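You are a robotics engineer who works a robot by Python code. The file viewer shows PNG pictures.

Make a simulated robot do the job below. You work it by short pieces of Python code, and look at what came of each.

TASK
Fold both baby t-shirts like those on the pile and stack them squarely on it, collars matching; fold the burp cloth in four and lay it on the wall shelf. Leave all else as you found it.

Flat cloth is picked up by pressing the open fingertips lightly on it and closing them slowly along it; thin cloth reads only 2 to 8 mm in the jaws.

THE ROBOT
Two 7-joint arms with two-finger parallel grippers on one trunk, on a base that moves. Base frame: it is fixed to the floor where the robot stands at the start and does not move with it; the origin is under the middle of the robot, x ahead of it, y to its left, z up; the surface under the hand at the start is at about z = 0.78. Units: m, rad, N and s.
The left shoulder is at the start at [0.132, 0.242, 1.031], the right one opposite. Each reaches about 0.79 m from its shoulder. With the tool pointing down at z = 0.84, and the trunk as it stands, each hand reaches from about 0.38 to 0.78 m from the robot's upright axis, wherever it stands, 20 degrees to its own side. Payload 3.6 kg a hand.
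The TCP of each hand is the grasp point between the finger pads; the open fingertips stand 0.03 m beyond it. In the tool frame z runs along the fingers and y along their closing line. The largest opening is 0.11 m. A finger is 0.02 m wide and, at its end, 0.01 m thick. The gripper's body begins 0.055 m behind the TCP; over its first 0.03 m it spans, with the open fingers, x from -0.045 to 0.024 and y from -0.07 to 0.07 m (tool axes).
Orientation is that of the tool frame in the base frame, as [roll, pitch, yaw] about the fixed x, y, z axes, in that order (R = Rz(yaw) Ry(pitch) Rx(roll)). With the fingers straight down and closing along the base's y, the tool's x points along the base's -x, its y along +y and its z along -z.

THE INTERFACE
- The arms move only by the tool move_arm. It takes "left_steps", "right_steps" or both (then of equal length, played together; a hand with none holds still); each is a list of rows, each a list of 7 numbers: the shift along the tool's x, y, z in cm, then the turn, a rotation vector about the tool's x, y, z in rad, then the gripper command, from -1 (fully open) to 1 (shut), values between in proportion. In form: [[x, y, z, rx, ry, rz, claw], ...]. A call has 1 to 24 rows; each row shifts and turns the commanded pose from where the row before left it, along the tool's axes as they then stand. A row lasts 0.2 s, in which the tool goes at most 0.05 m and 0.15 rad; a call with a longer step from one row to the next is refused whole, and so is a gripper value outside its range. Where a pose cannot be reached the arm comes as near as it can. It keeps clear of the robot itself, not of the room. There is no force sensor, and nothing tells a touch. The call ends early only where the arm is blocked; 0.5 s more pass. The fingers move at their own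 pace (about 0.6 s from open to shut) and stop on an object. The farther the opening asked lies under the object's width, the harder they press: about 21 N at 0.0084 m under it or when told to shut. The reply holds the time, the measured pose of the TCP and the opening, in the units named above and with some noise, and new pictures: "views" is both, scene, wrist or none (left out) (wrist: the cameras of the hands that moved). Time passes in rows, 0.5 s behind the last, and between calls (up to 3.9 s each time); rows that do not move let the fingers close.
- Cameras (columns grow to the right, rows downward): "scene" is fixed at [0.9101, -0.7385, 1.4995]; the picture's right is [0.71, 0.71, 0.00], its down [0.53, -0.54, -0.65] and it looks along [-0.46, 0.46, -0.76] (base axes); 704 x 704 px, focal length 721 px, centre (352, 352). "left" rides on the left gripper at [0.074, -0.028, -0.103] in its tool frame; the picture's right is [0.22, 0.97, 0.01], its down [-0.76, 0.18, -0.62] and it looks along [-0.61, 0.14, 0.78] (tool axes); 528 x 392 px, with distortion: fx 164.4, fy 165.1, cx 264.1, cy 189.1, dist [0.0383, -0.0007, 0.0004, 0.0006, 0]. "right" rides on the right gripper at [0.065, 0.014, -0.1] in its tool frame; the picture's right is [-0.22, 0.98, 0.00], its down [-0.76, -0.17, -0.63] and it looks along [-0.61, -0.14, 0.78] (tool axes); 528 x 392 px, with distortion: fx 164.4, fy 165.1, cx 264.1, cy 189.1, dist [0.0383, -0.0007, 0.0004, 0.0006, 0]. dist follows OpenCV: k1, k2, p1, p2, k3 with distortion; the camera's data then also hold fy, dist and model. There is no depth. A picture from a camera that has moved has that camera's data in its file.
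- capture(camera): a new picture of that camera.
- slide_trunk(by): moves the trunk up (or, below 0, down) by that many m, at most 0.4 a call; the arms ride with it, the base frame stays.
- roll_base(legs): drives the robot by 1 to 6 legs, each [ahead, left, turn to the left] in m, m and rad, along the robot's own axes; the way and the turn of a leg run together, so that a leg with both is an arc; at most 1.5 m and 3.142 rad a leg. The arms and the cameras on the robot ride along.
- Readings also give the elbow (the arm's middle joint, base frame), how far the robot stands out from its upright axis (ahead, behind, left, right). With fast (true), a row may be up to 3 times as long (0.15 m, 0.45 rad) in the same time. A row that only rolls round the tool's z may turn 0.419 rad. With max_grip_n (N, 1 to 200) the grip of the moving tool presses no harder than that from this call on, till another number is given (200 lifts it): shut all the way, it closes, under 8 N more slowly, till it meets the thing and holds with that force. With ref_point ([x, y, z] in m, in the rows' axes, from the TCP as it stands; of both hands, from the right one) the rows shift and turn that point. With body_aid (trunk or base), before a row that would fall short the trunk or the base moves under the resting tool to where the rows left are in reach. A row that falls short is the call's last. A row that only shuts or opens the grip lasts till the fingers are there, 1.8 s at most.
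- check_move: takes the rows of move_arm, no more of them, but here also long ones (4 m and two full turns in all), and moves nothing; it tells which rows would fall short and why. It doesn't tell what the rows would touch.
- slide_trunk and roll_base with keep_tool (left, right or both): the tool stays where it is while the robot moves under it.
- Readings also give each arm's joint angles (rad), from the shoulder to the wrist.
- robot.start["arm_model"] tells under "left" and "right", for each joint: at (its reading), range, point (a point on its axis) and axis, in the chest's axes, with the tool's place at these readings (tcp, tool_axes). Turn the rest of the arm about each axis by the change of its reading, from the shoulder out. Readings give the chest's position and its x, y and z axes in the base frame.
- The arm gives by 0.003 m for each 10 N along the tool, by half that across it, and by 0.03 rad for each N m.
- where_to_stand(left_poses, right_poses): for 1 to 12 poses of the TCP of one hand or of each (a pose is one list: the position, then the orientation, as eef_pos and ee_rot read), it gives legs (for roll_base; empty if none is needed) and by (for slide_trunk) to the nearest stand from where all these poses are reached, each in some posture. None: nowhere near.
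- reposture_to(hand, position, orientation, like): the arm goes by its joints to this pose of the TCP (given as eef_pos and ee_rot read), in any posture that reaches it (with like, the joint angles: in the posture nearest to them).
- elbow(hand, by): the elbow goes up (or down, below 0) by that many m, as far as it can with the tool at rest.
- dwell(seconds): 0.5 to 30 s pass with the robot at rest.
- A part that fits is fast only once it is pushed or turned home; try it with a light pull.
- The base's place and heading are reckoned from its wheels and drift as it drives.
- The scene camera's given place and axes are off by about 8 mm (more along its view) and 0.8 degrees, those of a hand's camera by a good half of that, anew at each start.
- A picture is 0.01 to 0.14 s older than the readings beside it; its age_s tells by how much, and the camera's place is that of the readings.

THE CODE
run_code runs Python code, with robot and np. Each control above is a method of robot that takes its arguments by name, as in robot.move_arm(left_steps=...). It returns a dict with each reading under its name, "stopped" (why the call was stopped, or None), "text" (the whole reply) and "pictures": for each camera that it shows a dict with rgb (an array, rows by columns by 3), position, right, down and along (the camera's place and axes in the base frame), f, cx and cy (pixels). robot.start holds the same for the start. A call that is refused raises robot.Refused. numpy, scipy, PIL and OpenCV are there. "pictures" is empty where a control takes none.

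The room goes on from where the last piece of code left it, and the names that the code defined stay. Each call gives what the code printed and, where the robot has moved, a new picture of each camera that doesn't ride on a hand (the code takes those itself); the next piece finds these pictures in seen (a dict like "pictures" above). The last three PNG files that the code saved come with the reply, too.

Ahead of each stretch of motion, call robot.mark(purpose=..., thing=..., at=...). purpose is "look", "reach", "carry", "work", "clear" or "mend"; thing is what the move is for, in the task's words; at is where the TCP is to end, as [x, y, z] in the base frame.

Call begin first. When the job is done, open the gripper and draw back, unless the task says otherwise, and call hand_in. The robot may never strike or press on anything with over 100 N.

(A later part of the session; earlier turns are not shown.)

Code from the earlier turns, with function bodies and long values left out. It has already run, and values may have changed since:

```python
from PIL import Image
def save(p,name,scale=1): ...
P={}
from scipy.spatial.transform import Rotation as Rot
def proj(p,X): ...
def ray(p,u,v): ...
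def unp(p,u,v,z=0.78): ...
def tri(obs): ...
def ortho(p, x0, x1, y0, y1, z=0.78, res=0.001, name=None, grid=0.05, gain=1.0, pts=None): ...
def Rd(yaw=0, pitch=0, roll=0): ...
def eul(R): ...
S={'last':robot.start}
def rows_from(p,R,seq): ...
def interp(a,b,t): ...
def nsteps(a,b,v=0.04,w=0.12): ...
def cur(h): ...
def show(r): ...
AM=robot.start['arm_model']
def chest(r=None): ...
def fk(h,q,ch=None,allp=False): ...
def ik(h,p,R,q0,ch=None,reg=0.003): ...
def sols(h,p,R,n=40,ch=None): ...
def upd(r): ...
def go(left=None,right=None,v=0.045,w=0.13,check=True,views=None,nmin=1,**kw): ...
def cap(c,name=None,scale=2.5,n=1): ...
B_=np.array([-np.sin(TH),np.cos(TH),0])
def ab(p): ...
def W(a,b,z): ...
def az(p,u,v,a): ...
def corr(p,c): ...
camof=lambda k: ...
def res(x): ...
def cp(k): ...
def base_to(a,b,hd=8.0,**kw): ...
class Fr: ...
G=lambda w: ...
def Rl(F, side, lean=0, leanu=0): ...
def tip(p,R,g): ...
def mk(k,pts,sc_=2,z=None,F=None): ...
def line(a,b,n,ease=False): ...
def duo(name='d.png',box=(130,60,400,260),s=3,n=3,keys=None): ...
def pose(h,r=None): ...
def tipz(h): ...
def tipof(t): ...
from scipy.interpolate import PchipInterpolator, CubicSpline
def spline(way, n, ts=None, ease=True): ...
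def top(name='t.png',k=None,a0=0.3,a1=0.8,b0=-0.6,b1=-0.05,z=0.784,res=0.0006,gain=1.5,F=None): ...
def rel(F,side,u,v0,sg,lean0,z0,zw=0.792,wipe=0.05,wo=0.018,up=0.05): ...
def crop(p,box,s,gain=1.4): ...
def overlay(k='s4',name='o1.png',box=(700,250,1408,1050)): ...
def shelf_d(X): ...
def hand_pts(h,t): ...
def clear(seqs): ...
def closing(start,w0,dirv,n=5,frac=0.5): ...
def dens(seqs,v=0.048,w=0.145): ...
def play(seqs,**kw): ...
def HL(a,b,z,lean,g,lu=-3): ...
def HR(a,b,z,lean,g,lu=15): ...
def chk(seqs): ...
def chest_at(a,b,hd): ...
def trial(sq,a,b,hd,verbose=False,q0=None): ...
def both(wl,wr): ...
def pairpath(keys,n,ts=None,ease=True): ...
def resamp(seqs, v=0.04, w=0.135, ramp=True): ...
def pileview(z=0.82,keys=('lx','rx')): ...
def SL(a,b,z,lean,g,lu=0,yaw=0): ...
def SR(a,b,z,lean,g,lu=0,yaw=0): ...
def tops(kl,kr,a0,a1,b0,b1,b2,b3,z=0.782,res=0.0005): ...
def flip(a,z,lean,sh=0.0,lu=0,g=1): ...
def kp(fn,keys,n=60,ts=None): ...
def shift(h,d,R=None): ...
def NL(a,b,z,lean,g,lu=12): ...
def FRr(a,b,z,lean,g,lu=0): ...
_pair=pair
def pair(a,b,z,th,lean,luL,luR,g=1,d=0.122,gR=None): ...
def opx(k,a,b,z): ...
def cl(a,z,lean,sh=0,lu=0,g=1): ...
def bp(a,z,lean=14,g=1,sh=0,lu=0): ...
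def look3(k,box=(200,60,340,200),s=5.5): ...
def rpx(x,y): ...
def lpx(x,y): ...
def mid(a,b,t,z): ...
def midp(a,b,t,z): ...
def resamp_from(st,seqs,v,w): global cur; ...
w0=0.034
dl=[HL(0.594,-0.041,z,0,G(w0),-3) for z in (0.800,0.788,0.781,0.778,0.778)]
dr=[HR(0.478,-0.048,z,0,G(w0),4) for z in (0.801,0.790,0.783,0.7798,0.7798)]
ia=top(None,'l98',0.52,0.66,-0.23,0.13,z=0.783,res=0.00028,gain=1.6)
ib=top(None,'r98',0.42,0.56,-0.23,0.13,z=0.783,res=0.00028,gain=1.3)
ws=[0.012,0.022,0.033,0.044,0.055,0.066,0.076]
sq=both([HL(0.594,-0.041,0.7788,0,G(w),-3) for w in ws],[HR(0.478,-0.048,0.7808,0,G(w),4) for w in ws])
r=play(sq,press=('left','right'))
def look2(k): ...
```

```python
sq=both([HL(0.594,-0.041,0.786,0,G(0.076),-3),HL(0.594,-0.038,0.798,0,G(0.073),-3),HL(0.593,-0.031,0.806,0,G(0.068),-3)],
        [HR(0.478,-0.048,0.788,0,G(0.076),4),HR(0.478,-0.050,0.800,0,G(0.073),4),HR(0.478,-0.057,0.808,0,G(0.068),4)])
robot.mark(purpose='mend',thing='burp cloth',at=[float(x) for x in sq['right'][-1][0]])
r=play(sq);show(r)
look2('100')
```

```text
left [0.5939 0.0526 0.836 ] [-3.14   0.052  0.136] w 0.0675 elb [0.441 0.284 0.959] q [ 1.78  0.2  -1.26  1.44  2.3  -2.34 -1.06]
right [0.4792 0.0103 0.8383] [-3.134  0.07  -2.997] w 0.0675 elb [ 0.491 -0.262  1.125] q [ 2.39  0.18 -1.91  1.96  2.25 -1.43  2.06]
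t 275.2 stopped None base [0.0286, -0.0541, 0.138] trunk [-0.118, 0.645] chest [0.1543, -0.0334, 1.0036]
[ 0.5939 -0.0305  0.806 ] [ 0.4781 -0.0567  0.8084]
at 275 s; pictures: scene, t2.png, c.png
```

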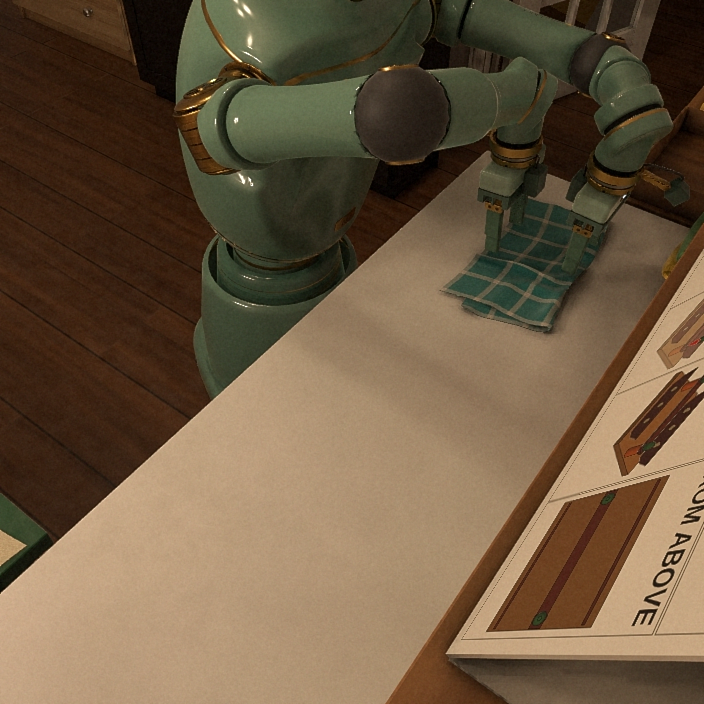

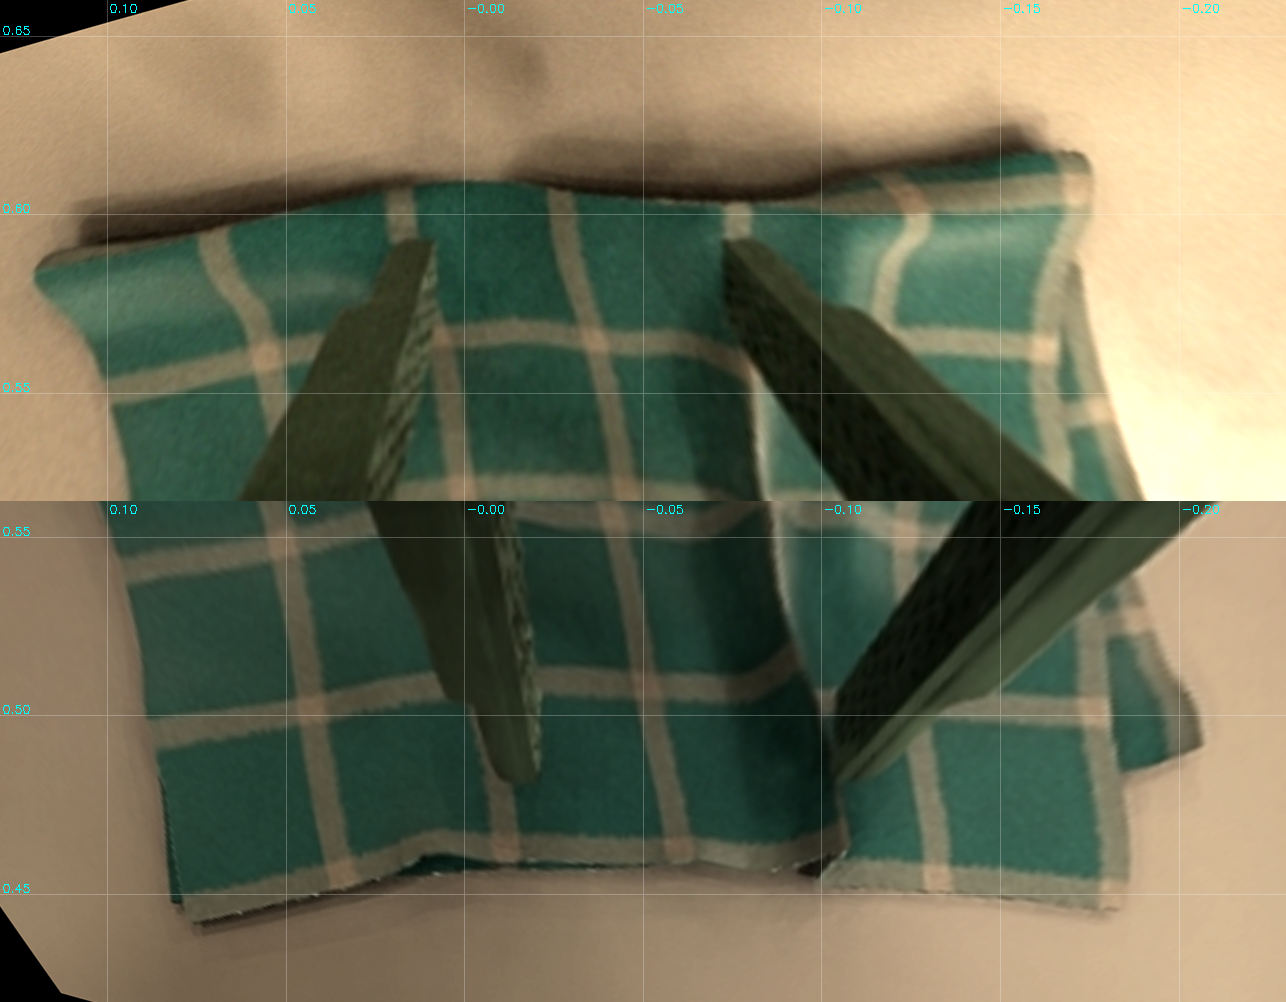

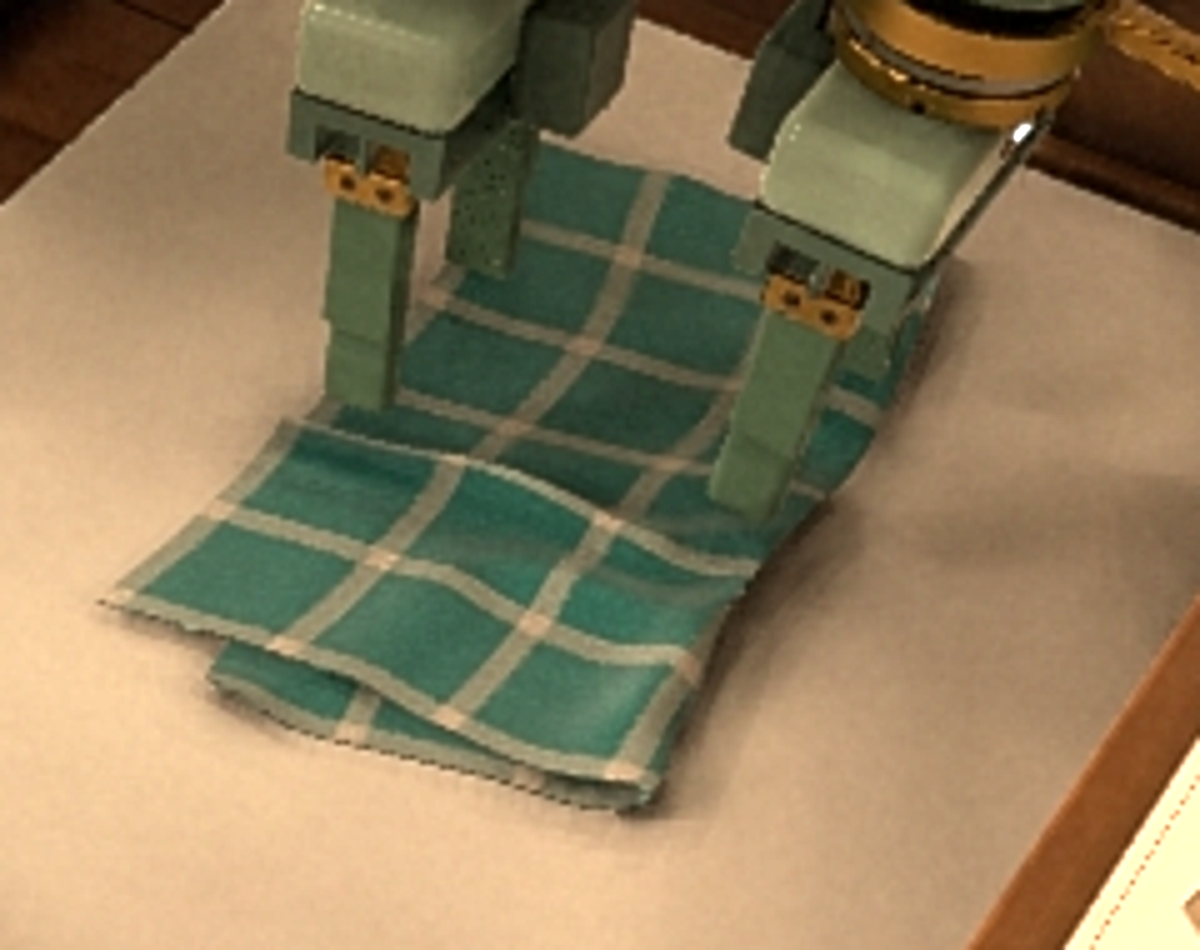

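```python
def yw(t,deg):
    q=tipof(t);return tip(q,Rot.from_euler('z',deg,degrees=True).as_matrix()@t[1],t[2])
FL=lambda z,w,y=9:yw(HL(0.589,-0.034,z,-0.4,G(w),-3),y)
NRr=lambda z,w,y=9:yw(HR(0.479,-0.059,z,0,G(w),4),y)
dl=[FL(0.805,0.066,4),FL(0.801,0.066),FL(0.793,0.066),FL(0.787,0.066),FL(0.786,0.066),FL(0.781,0.066),FL(0.778,0.066),FL(0.778,0.066)]
dr=[NRr(0.808,0.045,4),NRr(0.805,0.036),NRr(0.796,0.036),NRr(0.789,0.044),NRr(0.788,0.054),NRr(0.783,0.054),NRr(0.780,0.054),NRr(0.780,0.054)]
dl+=[FL(0.778,w) for w in (0.059,0.052,0.045,0.038)];dr+=[NRr(0.780,w) for w in (0.049,0.043,0.037,0.031)]
sq=both(dl,dr);clear(sq)
robot.mark(purpose='reach',thing='burp cloth',at=[float(x) for x in dr[-1][0]])
r=play(sq,press=('left','right'));show(r)
look2('101')
duo('d.png',(150,70,390,240),3.6,keys=['l101','r101'])
```

```text
left shelf 0.107 table 0.082 wall 0.257
right shelf 0.237 table 0.084 wall 0.422
hands 0.033
left [0.5891 0.0487 0.8101] [-3.133  0.054  0.299] w 0.0367 elb [0.438 0.283 0.942] q [ 1.72  0.2  -1.27  1.45  2.22 -2.29 -0.93]
right [0.4799 0.0075 0.8132] [-3.136  0.073 -2.845] w 0.0305 elb [ 0.501 -0.267  1.098] q [ 2.29  0.2  -1.9   1.97  2.14 -1.44  1.94]
t 278.8 stopped None base [0.0286, -0.0541, 0.138] trunk [-0.118, 0.645] chest [0.1528, -0.0336, 1.005]
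[ 0.5885 -0.0338  0.7801] [ 0.4785 -0.0592  0.7833]
at 279 s; pictures: scene, t2.png, c.png, d.png
```

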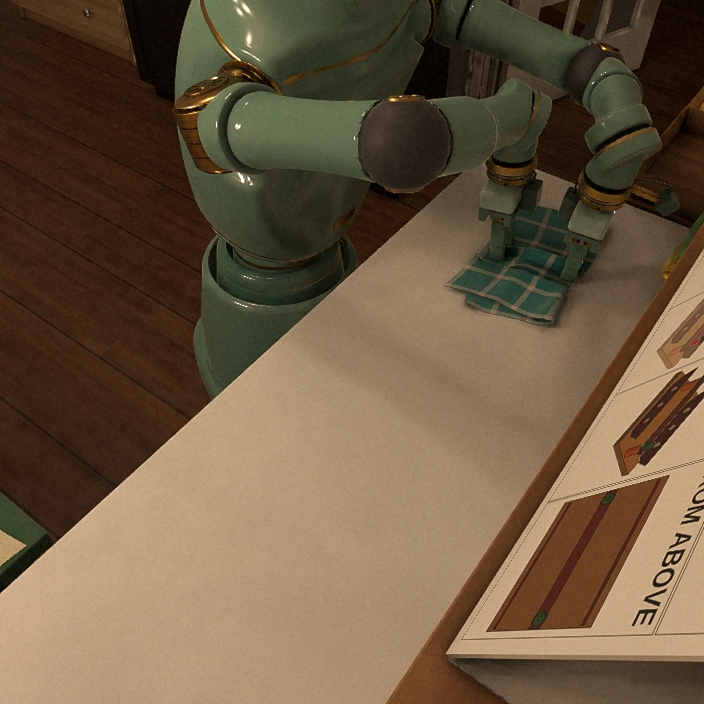

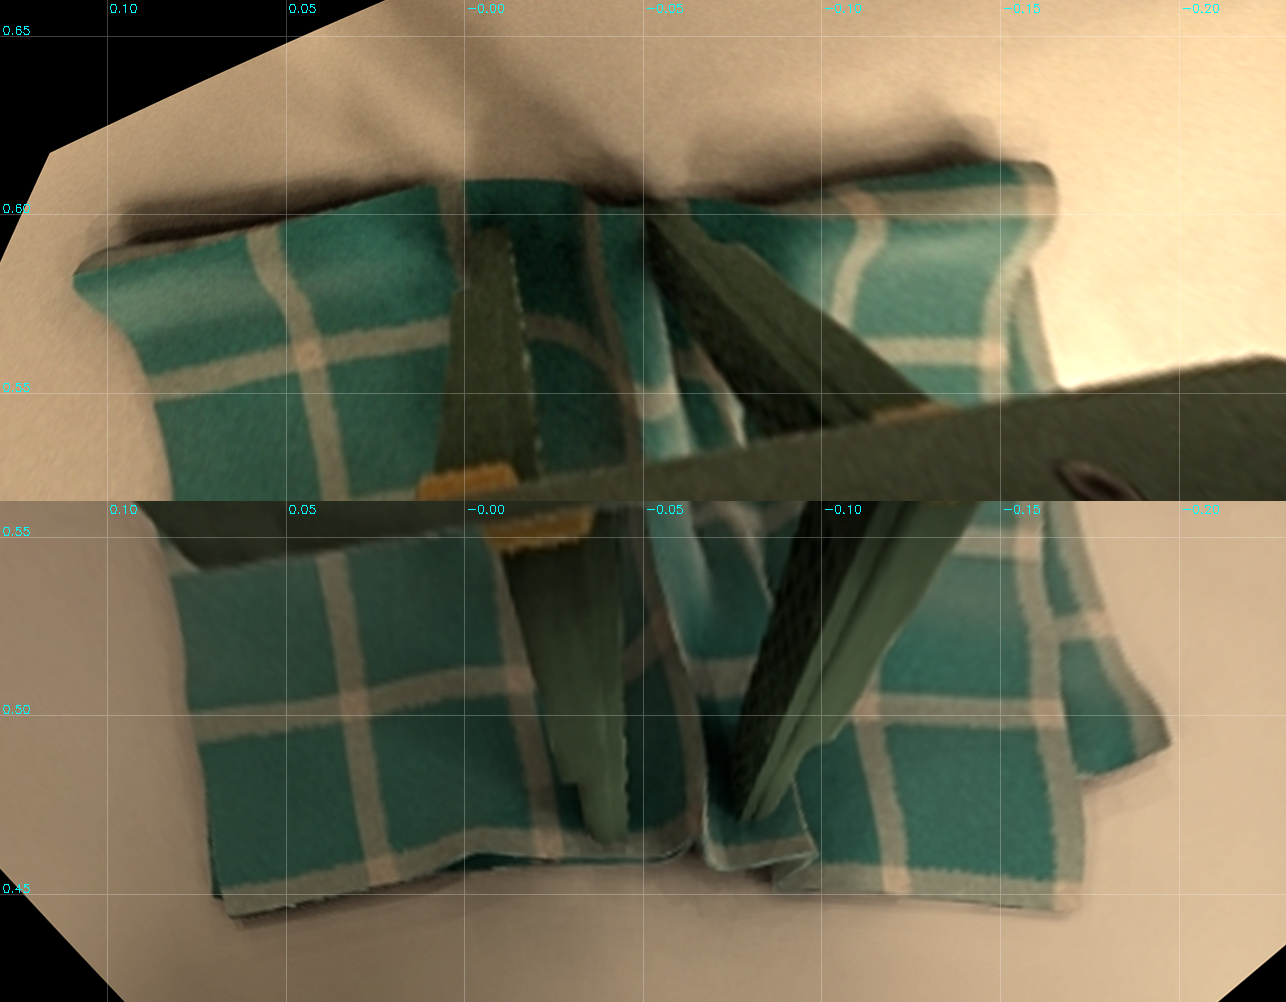

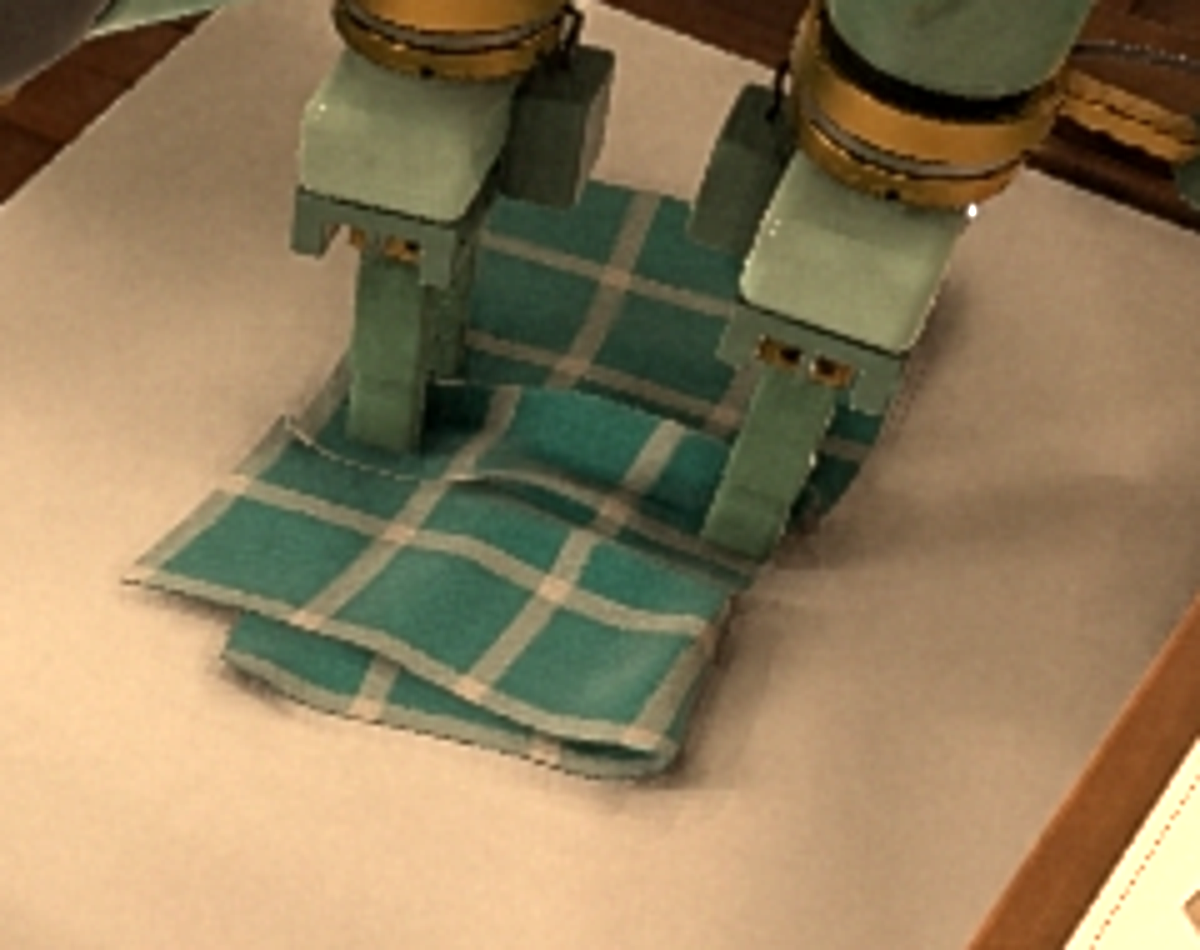

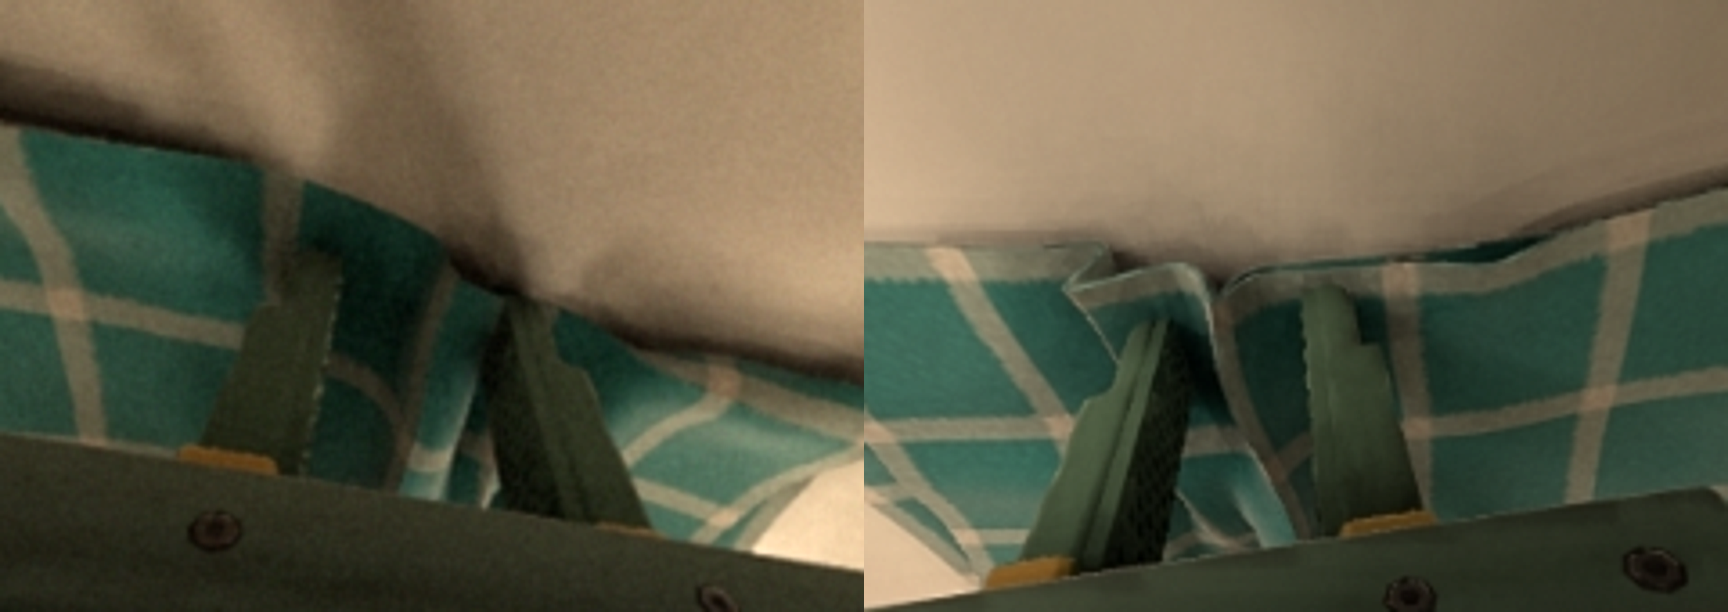

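```python
dl=[FL(0.778,w) for w in (0.030,0.022,0.014)]+[FL(0.779,0.006),FL(0.780,0.0),FL(0.781,0.0)]
dr=[NRr(0.780,w) for w in (0.025,0.019,0.012)]+[NRr(0.781,0.006),NRr(0.782,0.0),NRr(0.7835,0.0)]
sq=both(dl,dr)
r=play(sq);show(r)
duo('d.png',(150,70,390,240),3.6,keys=['l102','r102'])
```

```text
left [0.5893 0.0483 0.8111] [-3.138  0.052  0.3  ] w 0.0038 elb [0.438 0.284 0.942] q [ 1.72  0.2  -1.27  1.46  2.22 -2.28 -0.93]
right [0.48   0.0074 0.8141] [-3.142  0.072 -2.847] w 0.0105 elb [ 0.501 -0.268  1.099] q [ 2.29  0.21 -1.9   1.98  2.14 -1.43  1.94]
t 281.1 stopped None base [0.0286, -0.0541, 0.138] trunk [-0.118, 0.645] chest [0.1536, -0.0337, 1.0049]
at 281 s; pictures: scene, d.png
```

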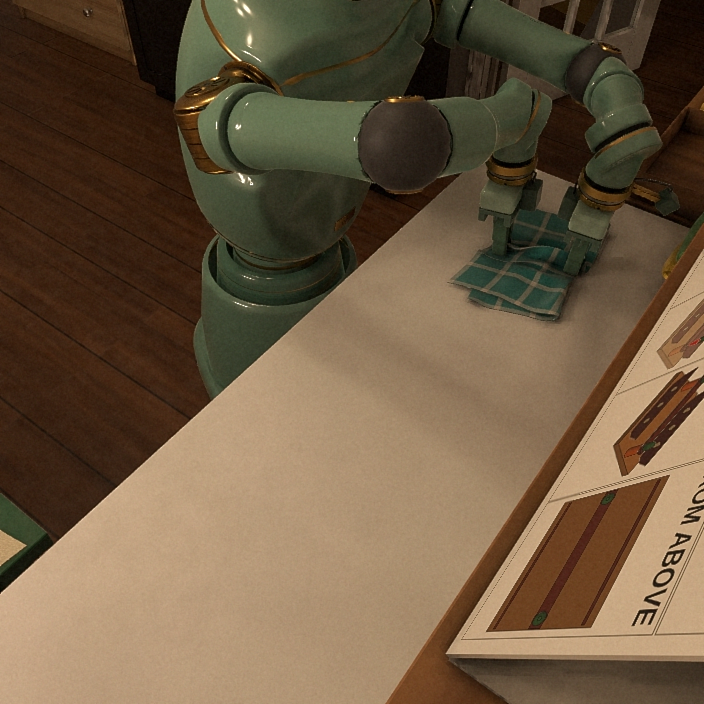

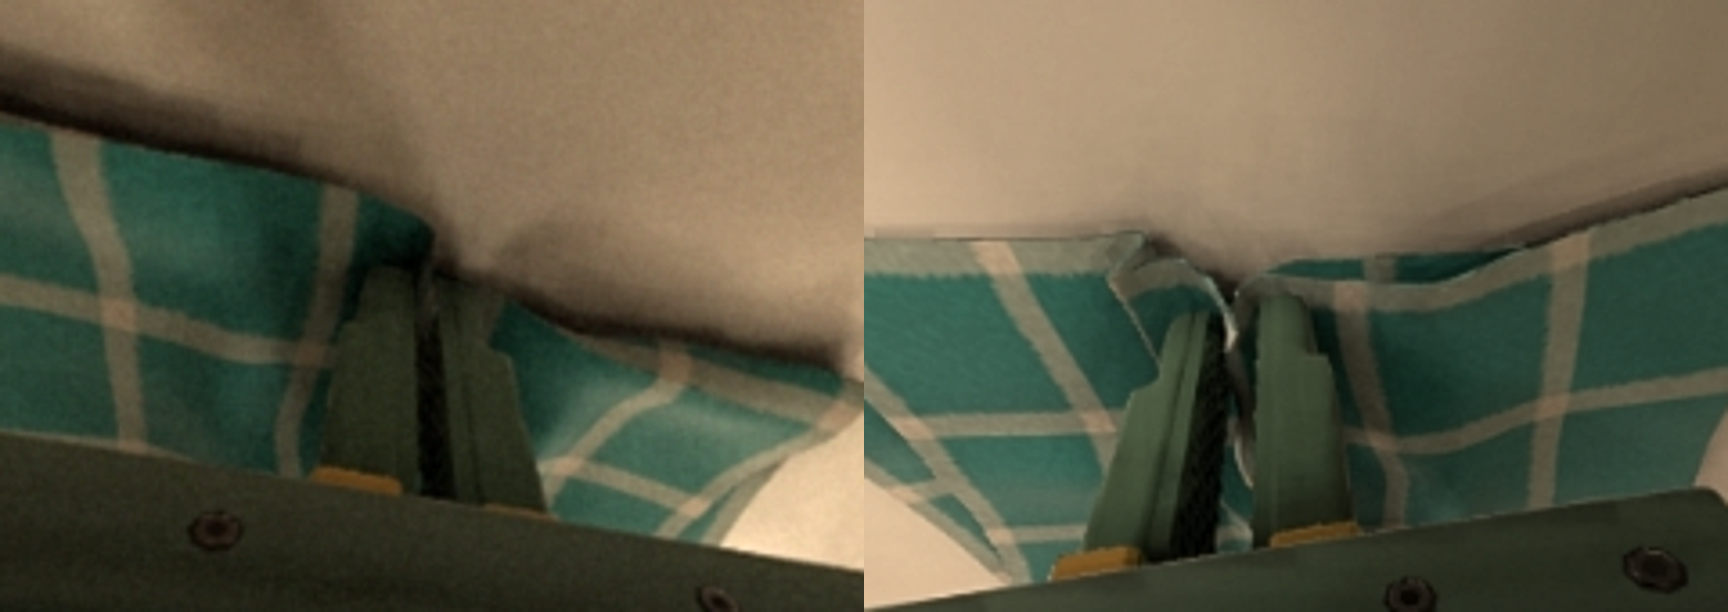

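```python
def pl(t): return [float(x) for x in t[0]]+[float(x) for x in Rot.from_matrix(t[1]).as_euler('xyz')]
D=0.114
t=pair(0.534,-0.0465,0.783,12.8,0,-3,4,1,D)
for h,x in zip(['left','right'],t): print(h,(x[0]-cur(h)[0]).round(4),np.degrees(Rot.from_matrix(x[1].T@cur(h)[1]).magnitude()))
t=pair(0.9,-0.06,1.25,90,40,-6,6,1,D);print(ab(t[0][1][:,2]),ab(t[1][1][:,2]),ab(tipof(t[0])),ab(tipof(t[1])))
for sg in (1,-1):
    t=pair(0.9,-0.06,1.25,90,40*sg,-6,6,1,D)
    if ab(t[0][1][:,2])[0]>0: SG=sg
print('sign',SG)
for keys in [[(0.90,1.25,40),(0.89,1.22,40),(0.80,1.125,45),(0.72,1.16,30)],[(0.90,1.25,55),(0.89,1.22,55),(0.80,1.125,55),(0.72,1.16,45)],[(0.90,1.25,25),(0.89,1.22,25),(0.80,1.125,35),(0.72,1.16,30)]]:
    ps=[pair(a,-0.06,z,90,SG*l,-6,6,1,D) for a,z,l in keys]
    w=robot.where_to_stand(left_poses=[pl(p[0]) for p in ps],right_poses=[pl(p[1]) for p in ps]);print(keys[0],w['text'][:400])
print(S['last']['text'])
```

```text
left [0.0007 0.0008 0.0019] 3.6278874526405525
right [ 0.     -0.0001 -0.0012] 3.9215012694049136
[ 0.64278761 -0.08007345 -0.76184797] [ 0.64278761  0.08007345 -0.76184797] [ 0.9   -0.003  1.25 ] [ 0.9   -0.117  1.25 ]
sign 1
(0.9, 1.25, 40) legs: None
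by: None
(0.9, 1.25, 55) legs: None
by: None
(0.9, 1.25, 25) legs: None
by: None
t: 281.1
left_eef_pos: [0.5893, 0.0483, 0.8111]
left_ee_rot: [-3.138, 0.052, 0.3]
left_grip_width: 0.0038
left_joint angles: [1.724, 0.199, -1.271, 1.461, 2.217, -2.285, -0.93]
left_elbow: [0.4379, 0.284, 0.9421]
right_eef_pos: [0.48, 0.0074, 0.8141]
right_ee_rot: [-3.142, 0.072, -2.847]
right_grip_width: 0.0105
right_joint angles: [2.293, 0.208, -1.902, 1.977, 2.145, -1.431, 1.944]
right_elbow: [0.5012, -0.2679, 1.0989]
left joints allow a turn about the tool's z of: [2.443, -4.712]
right joints allow a turn about the tool's z of: [1.92, -5.585]
trunk travel left (down, up): [-0.118, 0.645]
robot x, y, heading: [0.0286, -0.0541, 0.138]
stands out: [0.67, 0.3, 0.34, 0.34]
chest position: [0.1536, -0.0337, 1.0049]
chest axes: [[0.9265, 0.1268, -0.3543], [-0.1356, 0.9908, 0.0], [0.3511, 0.048, 0.9351]]
at 281 s; pictures: scene
```

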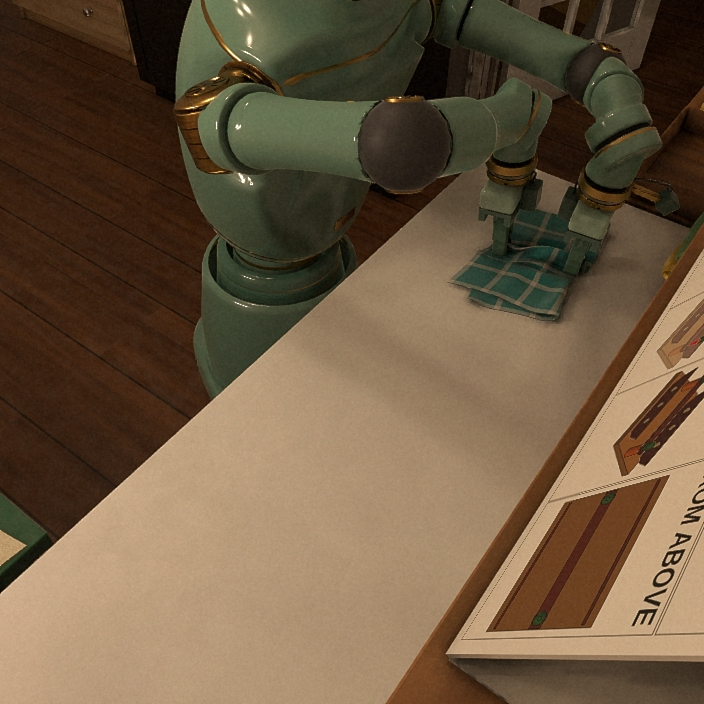

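```python
for a,z,l,lu in [(0.90,1.25,40,6),(0.90,1.25,55,6),(0.90,1.25,70,6),(0.90,1.25,55,15),(0.80,1.125,45,6),(0.80,1.125,60,10),(0.72,1.16,30,6),(0.86,1.25,55,10)]:
    p=pair(a,-0.06,z,90,l,-lu,lu,1,D)
    w1=robot.where_to_stand(left_poses=[pl(p[0])])['text'];w2=robot.where_to_stand(right_poses=[pl(p[1])])['text'];w3=robot.where_to_stand(left_poses=[pl(p[0])],right_poses=[pl(p[1])])['text']
    print((a,z,l,lu),'|',w1.replace('\n',' '),'|',w2.replace('\n',' '),'|',w3.replace('\n',' '))
print(robot.start['text'][:1500])
```

```text
(0.9, 1.25, 40, 6) | legs: [[0.15, -0.075, 0.0], [0.0, 0.0, -0.524]] by: 0.2 | legs: [[0.15, -0.075, 0.0], [0.0, 0.0, 0.524]] by: 0.3 | legs: None by: None
(0.9, 1.25, 55, 6) | legs: [[0.15, -0.075, 0.0], [0.0, 0.0, -0.262]] by: 0.1 | legs: [[0.075, 0.075, 0.0], [0.0, 0.0, 0.524]] by: 0.2 | legs: [[0.15, -0.075, 0.0]] by: 0.2
(0.9, 1.25, 70, 6) | legs: [[0.15, -0.15, 0.0]] by: 0.1 | legs: [[0.075, 0.0, 0.0], [0.0, 0.0, 0.524]] by: 0.0 | legs: [[0.15, -0.075, 0.0]] by: 0.1
(0.9, 1.25, 55, 15) | legs: [[0.15, -0.075, 0.0], [0.0, 0.0, -0.262]] by: 0.1 | legs: [[0.075, 0.0, 0.0], [0.0, 0.0, 0.524]] by: 0.2 | legs: [[0.15, -0.075, 0.0]] by: 0.2
(0.8, 1.125, 45, 6) | legs: [[0.075, 0.0, 0.0], [0.0, 0.0, -0.262]] by: 0.0 | legs: [[0.075, 0.0, 0.0], [0.0, 0.0, 0.262]] by: 0.0 | legs: [[0.15, -0.15, 0.0], [0.0, 0.0, 0.262]] by: 0.1
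(0.8, 1.125, 60, 10) | legs: [[0.0, 0.0, -0.262]] by: 0.0 | legs: [[0.0, 0.0, 0.262]] by: 0.0 | legs: [[0.075, 0.0, 0.0]] by: 0.1
(0.72, 1.16, 30, 6) | legs: [[0.075, -0.075, 0.0]] by: 0.2 | legs: [[0.075, 0.0, 0.0], [0.0, 0.0, 0.262]] by: 0.0 | legs: [[0.15, -0.15, 0.0], [0.0, 0.0, 0.262]] by: 0.1
(0.86, 1.25, 55, 10) | legs: [[0.15, -0.075, 0.0]] by: 0.2 | legs: [[0.075, 0.0, 0.0], [0.0, 0.0, 0.524]] by: 0.1 | legs: [[0.15, -0.075, 0.0], [0.0, 0.0, 0.262]] by: 0.2
t: 0.0
left_eef_pos: [0.3519, 0.0236, 1.0074]
left_ee_rot: [3.14, 0.005, 3.142]
left_grip_width: 0.1099
left_joint angles: [2.62, 0.314, -1.642, 2.094, 2.754, -1.66, 2.189]
left_elbow: [0.361, 0.3101, 1.2331]
right_eef_pos: [0.4017, -0.4028, 0.921]
right_ee_rot: [3.138, -0.003, 3.136]
right_grip_width: 0.1099
right_joint angles: [1.712, -0.41, 1.1, 2.199, 0.36, 2.644, 0.271]
right_elbow: [0.4257, -0.1411, 0.9921]
trunk travel left (down, up): [-0.15, 0.613]
robot x, y, heading: [-0.0013, -0.0022, 0.002]
stands out: [0.49, 0.27, 0.37, 0.47]
chest position: [0.1134, -0.0002, 1.0367]
chest axes: [[0.9497, 0.0, -0.3132], [0.0, 1.0, 0.0001], [0.3132, 0.0, 0.9497]]
at 281 s; pictures: scene
```

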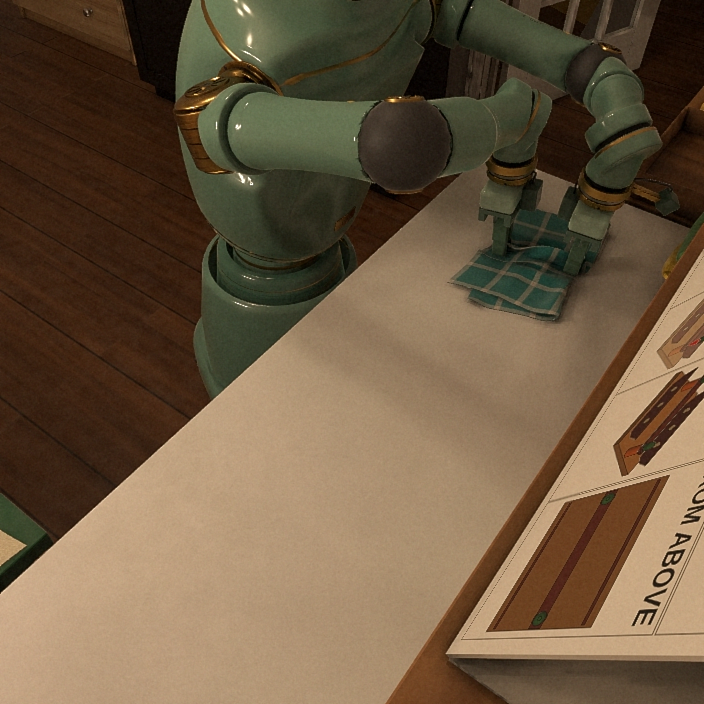

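```python
keys=[(0.534,-0.0465,0.783,12.8,0,-3,4,1,0.113),(0.534,-0.0465,0.83,12.8,0,-3,4,1,0.114),(0.536,-0.048,0.885,14,0,-4,5,1,0.115),(0.54,-0.05,0.94,24,3,-5,6,1,0.115)]
sq=resamp(pairpath(keys,60,ease=False),0.022);print(len(sq['left']));clear(sq)
robot.mark(purpose='work',thing='burp cloth',at=[float(x) for x in sq['right'][-1][0]])
r=play(sq);show(r)
def look4(k):
    P['s'+k]=cap('scene',n=4)
    duo('d.png',(160,60,370,240),4,keys=['l'+k,'r'+k])
    m=(tipz('left')+tipz('right'))/2
    u=proj(cp('s'+k),m-[0,0,0.05])
    Image.fromarray(crop(P['s'+k],(int(u[0]-110),int(u[1]-90),int(u[0]+100),int(u[1]+100)),5.5,1.7)).save('c.png')
look4('103')
```

```text
9
left shelf 0.069 table 0.09 wall 0.259
right shelf 0.207 table 0.089 wall 0.403
hands 0.034
left [0.5918 0.0589 0.9698] [3.088 0.089 0.553] w 0.0038 elb [0.433 0.293 1.067] q [ 2.13  0.23 -1.34  1.34  2.65 -2.31 -0.69]
right [ 0.4899 -0.0057  0.9696] [-3.093  0.105 -2.587] w 0.0103 elb [ 0.461 -0.297  1.176] q [ 2.56  0.29 -1.71  1.87  2.58 -1.74  1.63]
t 283.3 stopped None base [0.0286, -0.0541, 0.138] trunk [-0.118, 0.645] chest [0.1537, -0.0335, 1.0049]
at 283 s; pictures: scene, d.png, c.png
```

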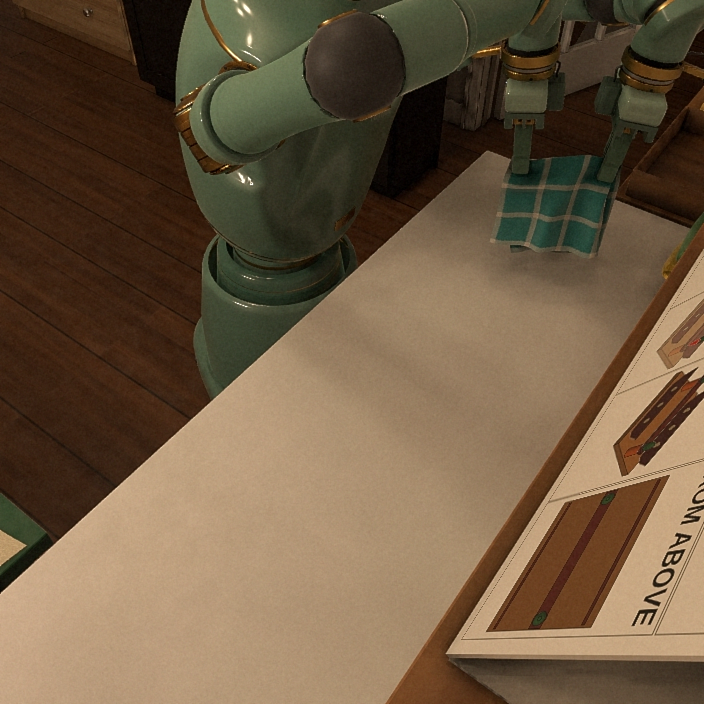

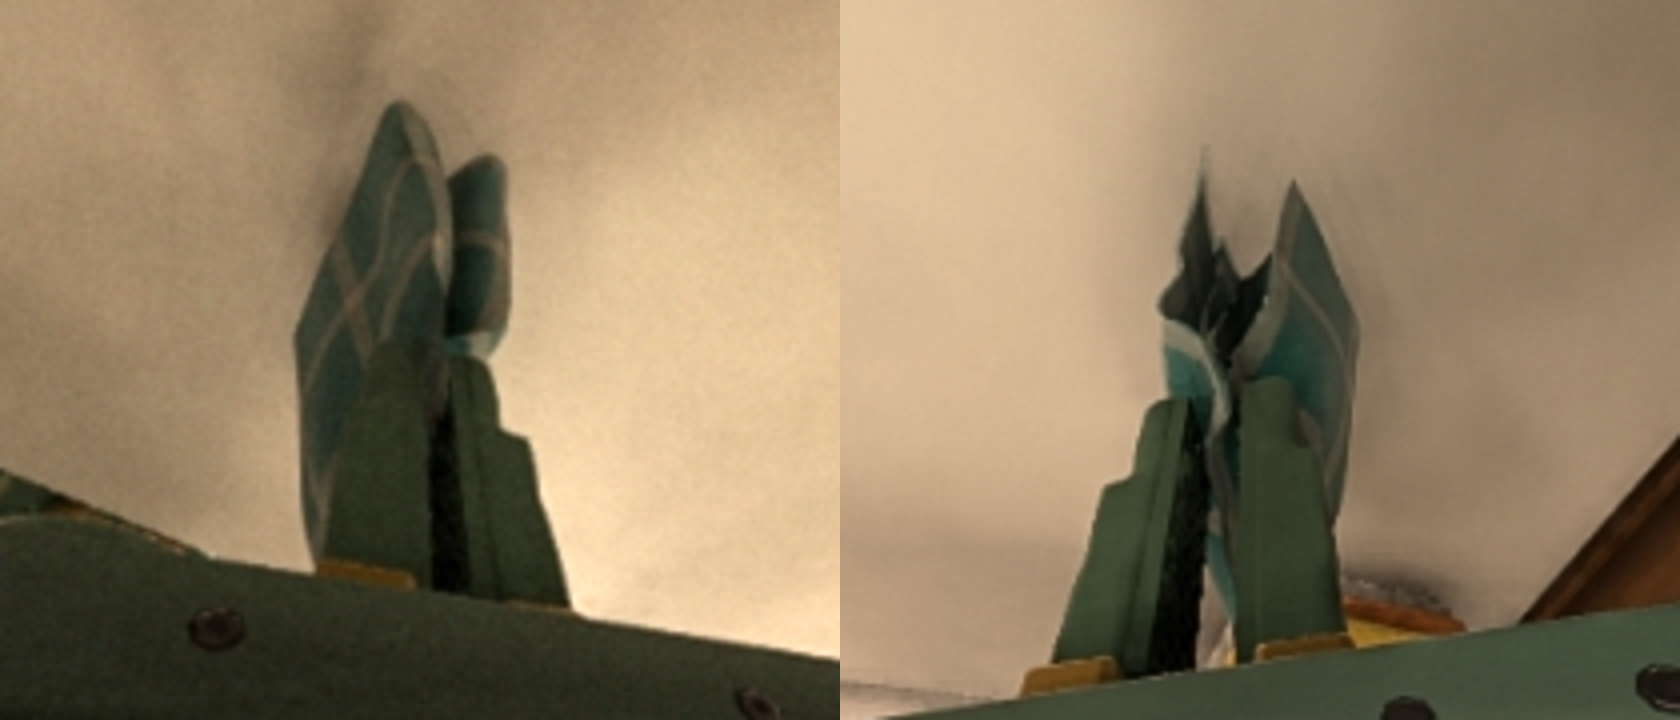

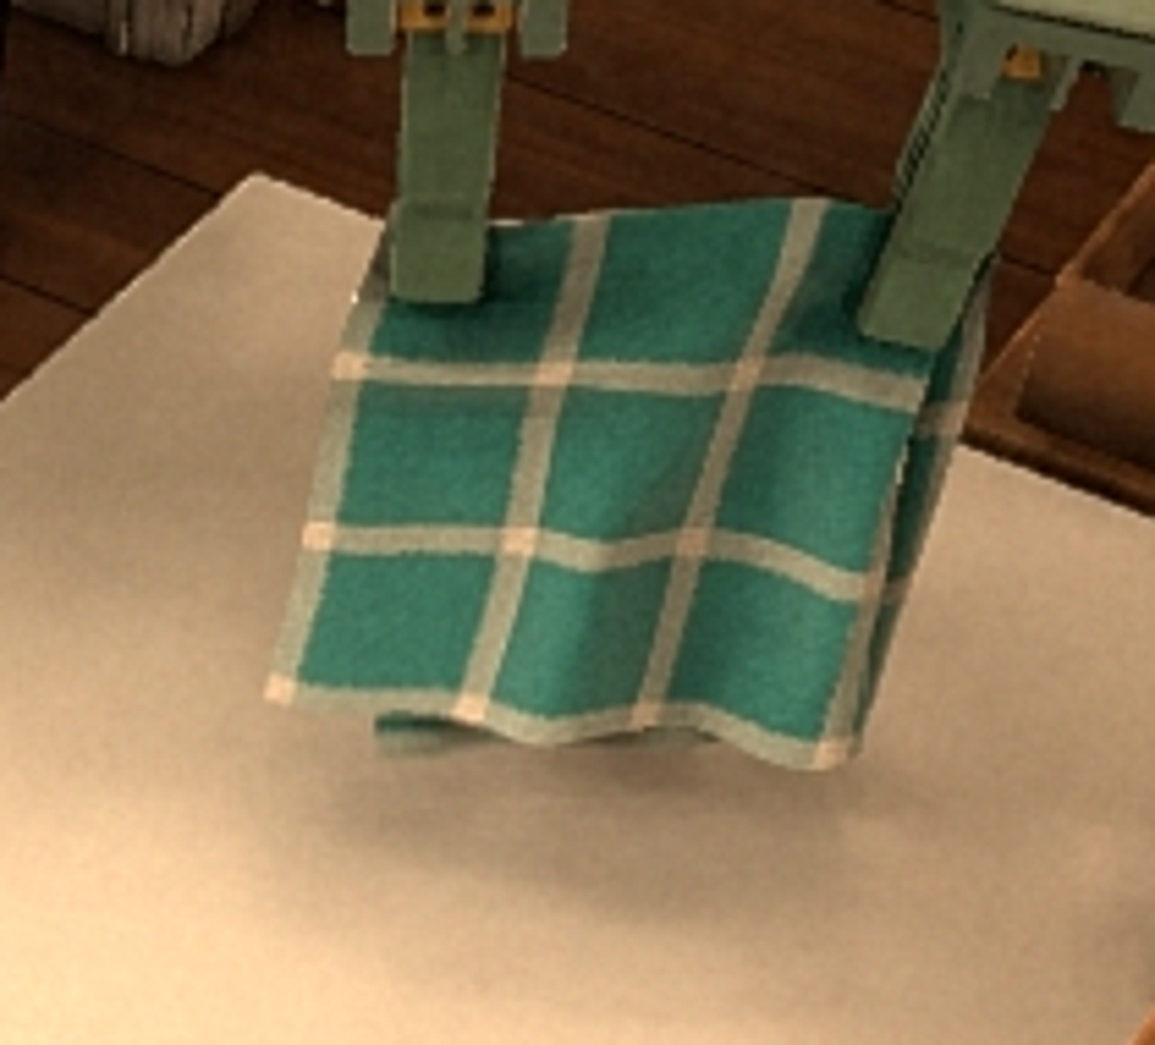

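```python
D=0.115
keys=[(0.54,-0.05,0.94,24,3,-5,6,1,D),(0.545,-0.054,0.98,55,12,-7,8,1,D),(0.56,-0.058,1.03,90,30,-10,10,1,D)]
sq=resamp(pairpath(keys,60,ease=False),0.025,0.11);print(len(sq['left']));clear(sq);chk(sq);print(trial(sq,0.021,-0.058,7.9))
```

```text
13
left shelf 0.073 table 0.242 wall 0.273
right shelf 0.17 table 0.242 wall 0.372
hands 0.04
every row is in reach
[('l', np.float64(0.0), array([0.65, 0.86, 0.58, 2.35])), ('r', np.float64(0.0), array([0.7 , 1.37, 0.58, 1.41]))]
at 285 s; pictures: scene
```

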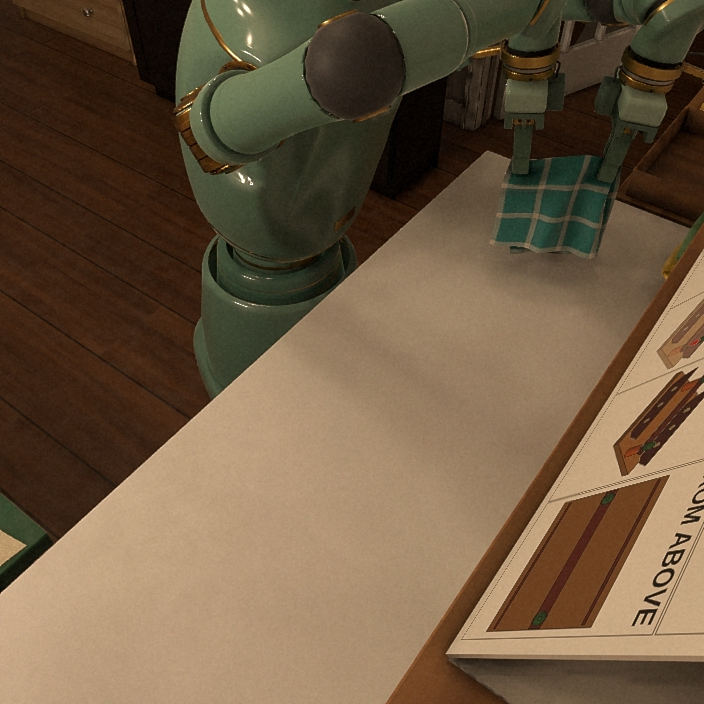

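```python
def pair2(a,b,z,th,lean,luL,luR,g=1,d=0.115):
    l,r_=_pair(a,b,z,th,0,luL,luR,g,d,None)
    l0,_=_pair(a,b,z,th,0,0,0,g,d,None);l1,_=_pair(a,b,z,th,lean,0,0,g,d,None)
    Q=l1[1]@l0[1].T
    return tip(tipof(l),Q@l[1],g),tip(tipof(r_),Q@r_[1],g)
def pp2(keys,n=60,ts=None):
    K=np.array(keys,float);ts=np.linspace(0,1,len(K)) if ts is None else np.array(ts);f=PchipInterpolator(ts,K)
    o=[pair2(*f((i+1)/n)) for i in range(n)];return both([x[0] for x in o],[x[1] for x in o])
keys=[(0.54,-0.05,0.94,24,3,-5,6,1,D),(0.545,-0.054,0.98,55,12,-5,6,1,D),(0.57,-0.058,1.03,90,35,-6,6,1,D)]
sq=resamp(pp2(keys),0.025,0.11);print(len(sq['left']));clear(sq);chk(sq);print(trial(sq,0.021,-0.058,7.9))
def chest_model(a,b,hd,z):
    bow=np.radians(max(0,20.75-(z-1.0049)*77));off=max(0.0,0.1266-(z-1.0049)*0.374)
    Rz=Rot.from_euler('z',hd,degrees=True).as_matrix();C=Rz@Rot.from_euler('y',bow).as_matrix()
    return W(a,b,z)+Rz@[off,0,0],C
print(chest(),chest_model(0.021,-0.058,7.9,1.0049))
def trial2(sq,ch,q0=None):
    out=[]
    for h in sq:
        lo,hi=np.array(AM[h]['range']).T;q=np.array(S['last'][h+'_joint angles']);E=0;m=[]
        for t in sq[h]:
            q,e=ik(h,t[0],t[1],q,ch);E=max(E,e);m.append([q[3],min(np.minimum(q-lo,hi-q))])
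        out.append((h[0],round(float(E),3),np.min(m,0).round(2)))
    return out
for zc in (1.15,1.2,1.25,1.3):
  for ba in (0.07,0.10,0.13):
    path=pp2([(0.62,-0.08,1.22,90,45,-6,6,1,D),(0.78,-0.08,1.26,90,60,-6,6,1,D),(0.875,-0.08,1.24,90,62,-6,6,1,D),(0.84,-0.08,1.17,90,58,-6,6,1,D),(0.795,-0.08,1.125,90,55,-6,6,1,D)],20)
    print(zc,ba,trial2(path,chest_model(ba,-0.08,7.9,zc)))
```

```text
13
left shelf 0.073 table 0.243 wall 0.273
right shelf 0.169 table 0.242 wall 0.368
hands 0.042
every row is in reach
[('l', np.float64(0.0), array([0.65, 0.86, 0.56, 2.35])), ('r', np.float64(0.0), array([0.7 , 1.34, 0.56, 1.42]))]
(array([ 0.1537, -0.0335,  1.0049]), array([[ 9.264e-01, -1.355e-01,  3.512e-01],
       [ 1.267e-01,  9.908e-01,  4.820e-02],
       [-3.545e-01, -1.000e-04,  9.351e-01]])) (array([ 0.15426617, -0.03711243,  1.0049    ]), array([[ 0.92626027, -0.13744455,  0.35092863],
       [ 0.12852923,  0.99050946,  0.04869537],
       [-0.35429104,  0.        ,  0.93513521]]))
1.15 0.07 [('l', 0.0, array([0.76, 0.47])), ('r', 0.0, array([0.75, 0.48]))]
1.15 0.1 [('l', 0.0, array([1.02, 0.57])), ('r', 0.0, array([1.02, 0.59]))]
1.15 0.13 [('l', 0.0, array([1.22, 0.58])), ('r', 0.0, array([1.22, 0.58]))]
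1.2 0.07 [('l', 0.0, array([0.74, 0.46])), ('r', 0.0, array([0.73, 0.47]))]
1.2 0.1 [('l', 0.0, array([1.02, 0.57])), ('r', 0.0, array([1.01, 0.59]))]
1.2 0.13 [('l', 0.0, array([1.22, 0.52])), ('r', 0.0, array([1.22, 0.52]))]
1.25 0.07 [('l', 0.0, array([0.65, 0.42])), ('r', 0.0, array([0.64, 0.42]))]
1.25 0.1 [('l', 0.0, array([0.96, 0.56])), ('r', 0.0, array([0.95, 0.56]))]
1.25 0.13 [('l', 0.0, array([1.18, 0.49])), ('r', 0.0, array([1.18, 0.5 ]))]
1.3 0.07 [('l', 0.0, array([0.4 , 0.32])), ('r', 0.0, array([0.38, 0.31]))]
1.3 0.1 [('l', 0.0, array([0.85, 0.51])), ('r', 0.0, array([0.84, 0.5 ]))]
1.3 0.13 [('l', 0.0, array([1.1, 0.5])), ('r', 0.0, array([1.09, 0.51]))]
at 285 s; pictures: scene
```

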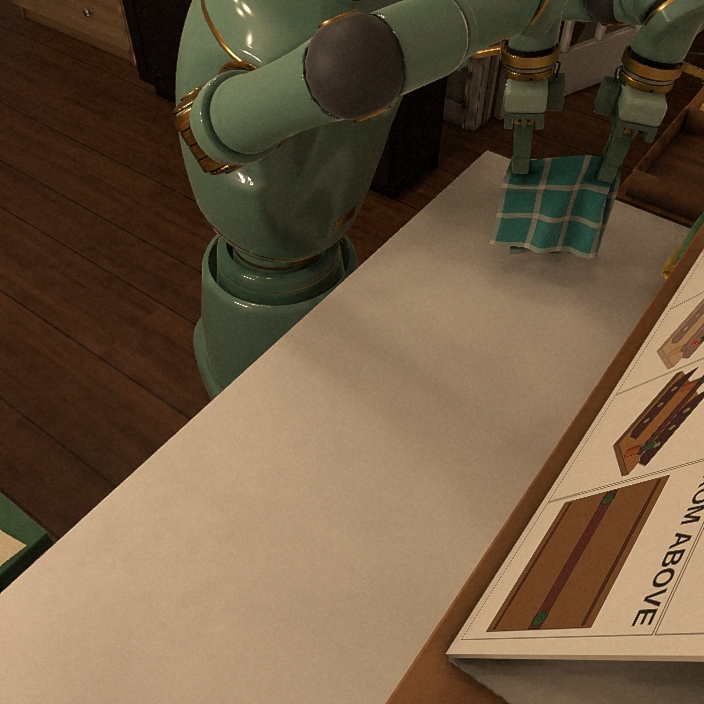

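```python
robot.mark(purpose='carry',thing='burp cloth',at=[float(x) for x in sq['right'][-1][0]+np.array([0,0,0.2])])
r=play(sq);show(r)
r=upd(robot.slide_trunk(by=0.2));show(r);print(r['chest axes'],r['stands out'])
print(ab(tipz('left')).round(4),ab(tipz('right')).round(4))
P['l104']=cap('left',n=3);P['r104']=cap('right',n=3)
Image.fromarray(np.hstack([crop(P['l104'],(0,0,528,392),1.8,1.3),crop(P['r104'],(0,0,528,392),1.8,1.2)])).save('b.png')
```

```text
left [0.5472 0.0795 1.0548] [2.526 0.091 1.656] w 0.0038 elb [0.365 0.359 1.153] q [ 2.49  0.48 -1.46  1.95  2.17 -1.91  0.52]
right [ 0.5643 -0.04    1.0551] [-2.529  0.082 -1.363] w 0.0043 elb [ 0.483 -0.348  1.118] q [ 2.33  0.46 -1.28  1.95  2.21 -2.13  0.6 ]
t 288.2 stopped None base [0.0286, -0.0541, 0.138] trunk [-0.118, 0.645] chest [0.154, -0.0337, 1.0046]
left [0.548  0.0795 1.2528] [2.532 0.087 1.653] w 0.0038 elb [0.303 0.333 1.348] q [ 2.22  0.42 -1.55  1.68  2.05 -1.76  0.24]
right [ 0.5655 -0.0399  1.253 ] [-2.524  0.084 -1.361] w 0.0043 elb [ 0.401 -0.35   1.336] q [ 2.17  0.44 -1.49  1.69  2.04 -1.81  0.23]
t 291.2 stopped None base [0.0287, -0.0541, 0.138] trunk [-0.318, 0.445] chest [0.0753, -0.0444, 1.2043]
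[[0.9819, 0.1343, -0.1333], [-0.1356, 0.9908, 0.0], [0.1321, 0.0181, 0.9911]] [0.56, 0.3, 0.4, 0.41]
[ 5.7080e-01 -7.0000e-04  1.2283e+00] [ 0.5716 -0.1149  1.2286]
at 291 s; pictures: scene, b.png
```

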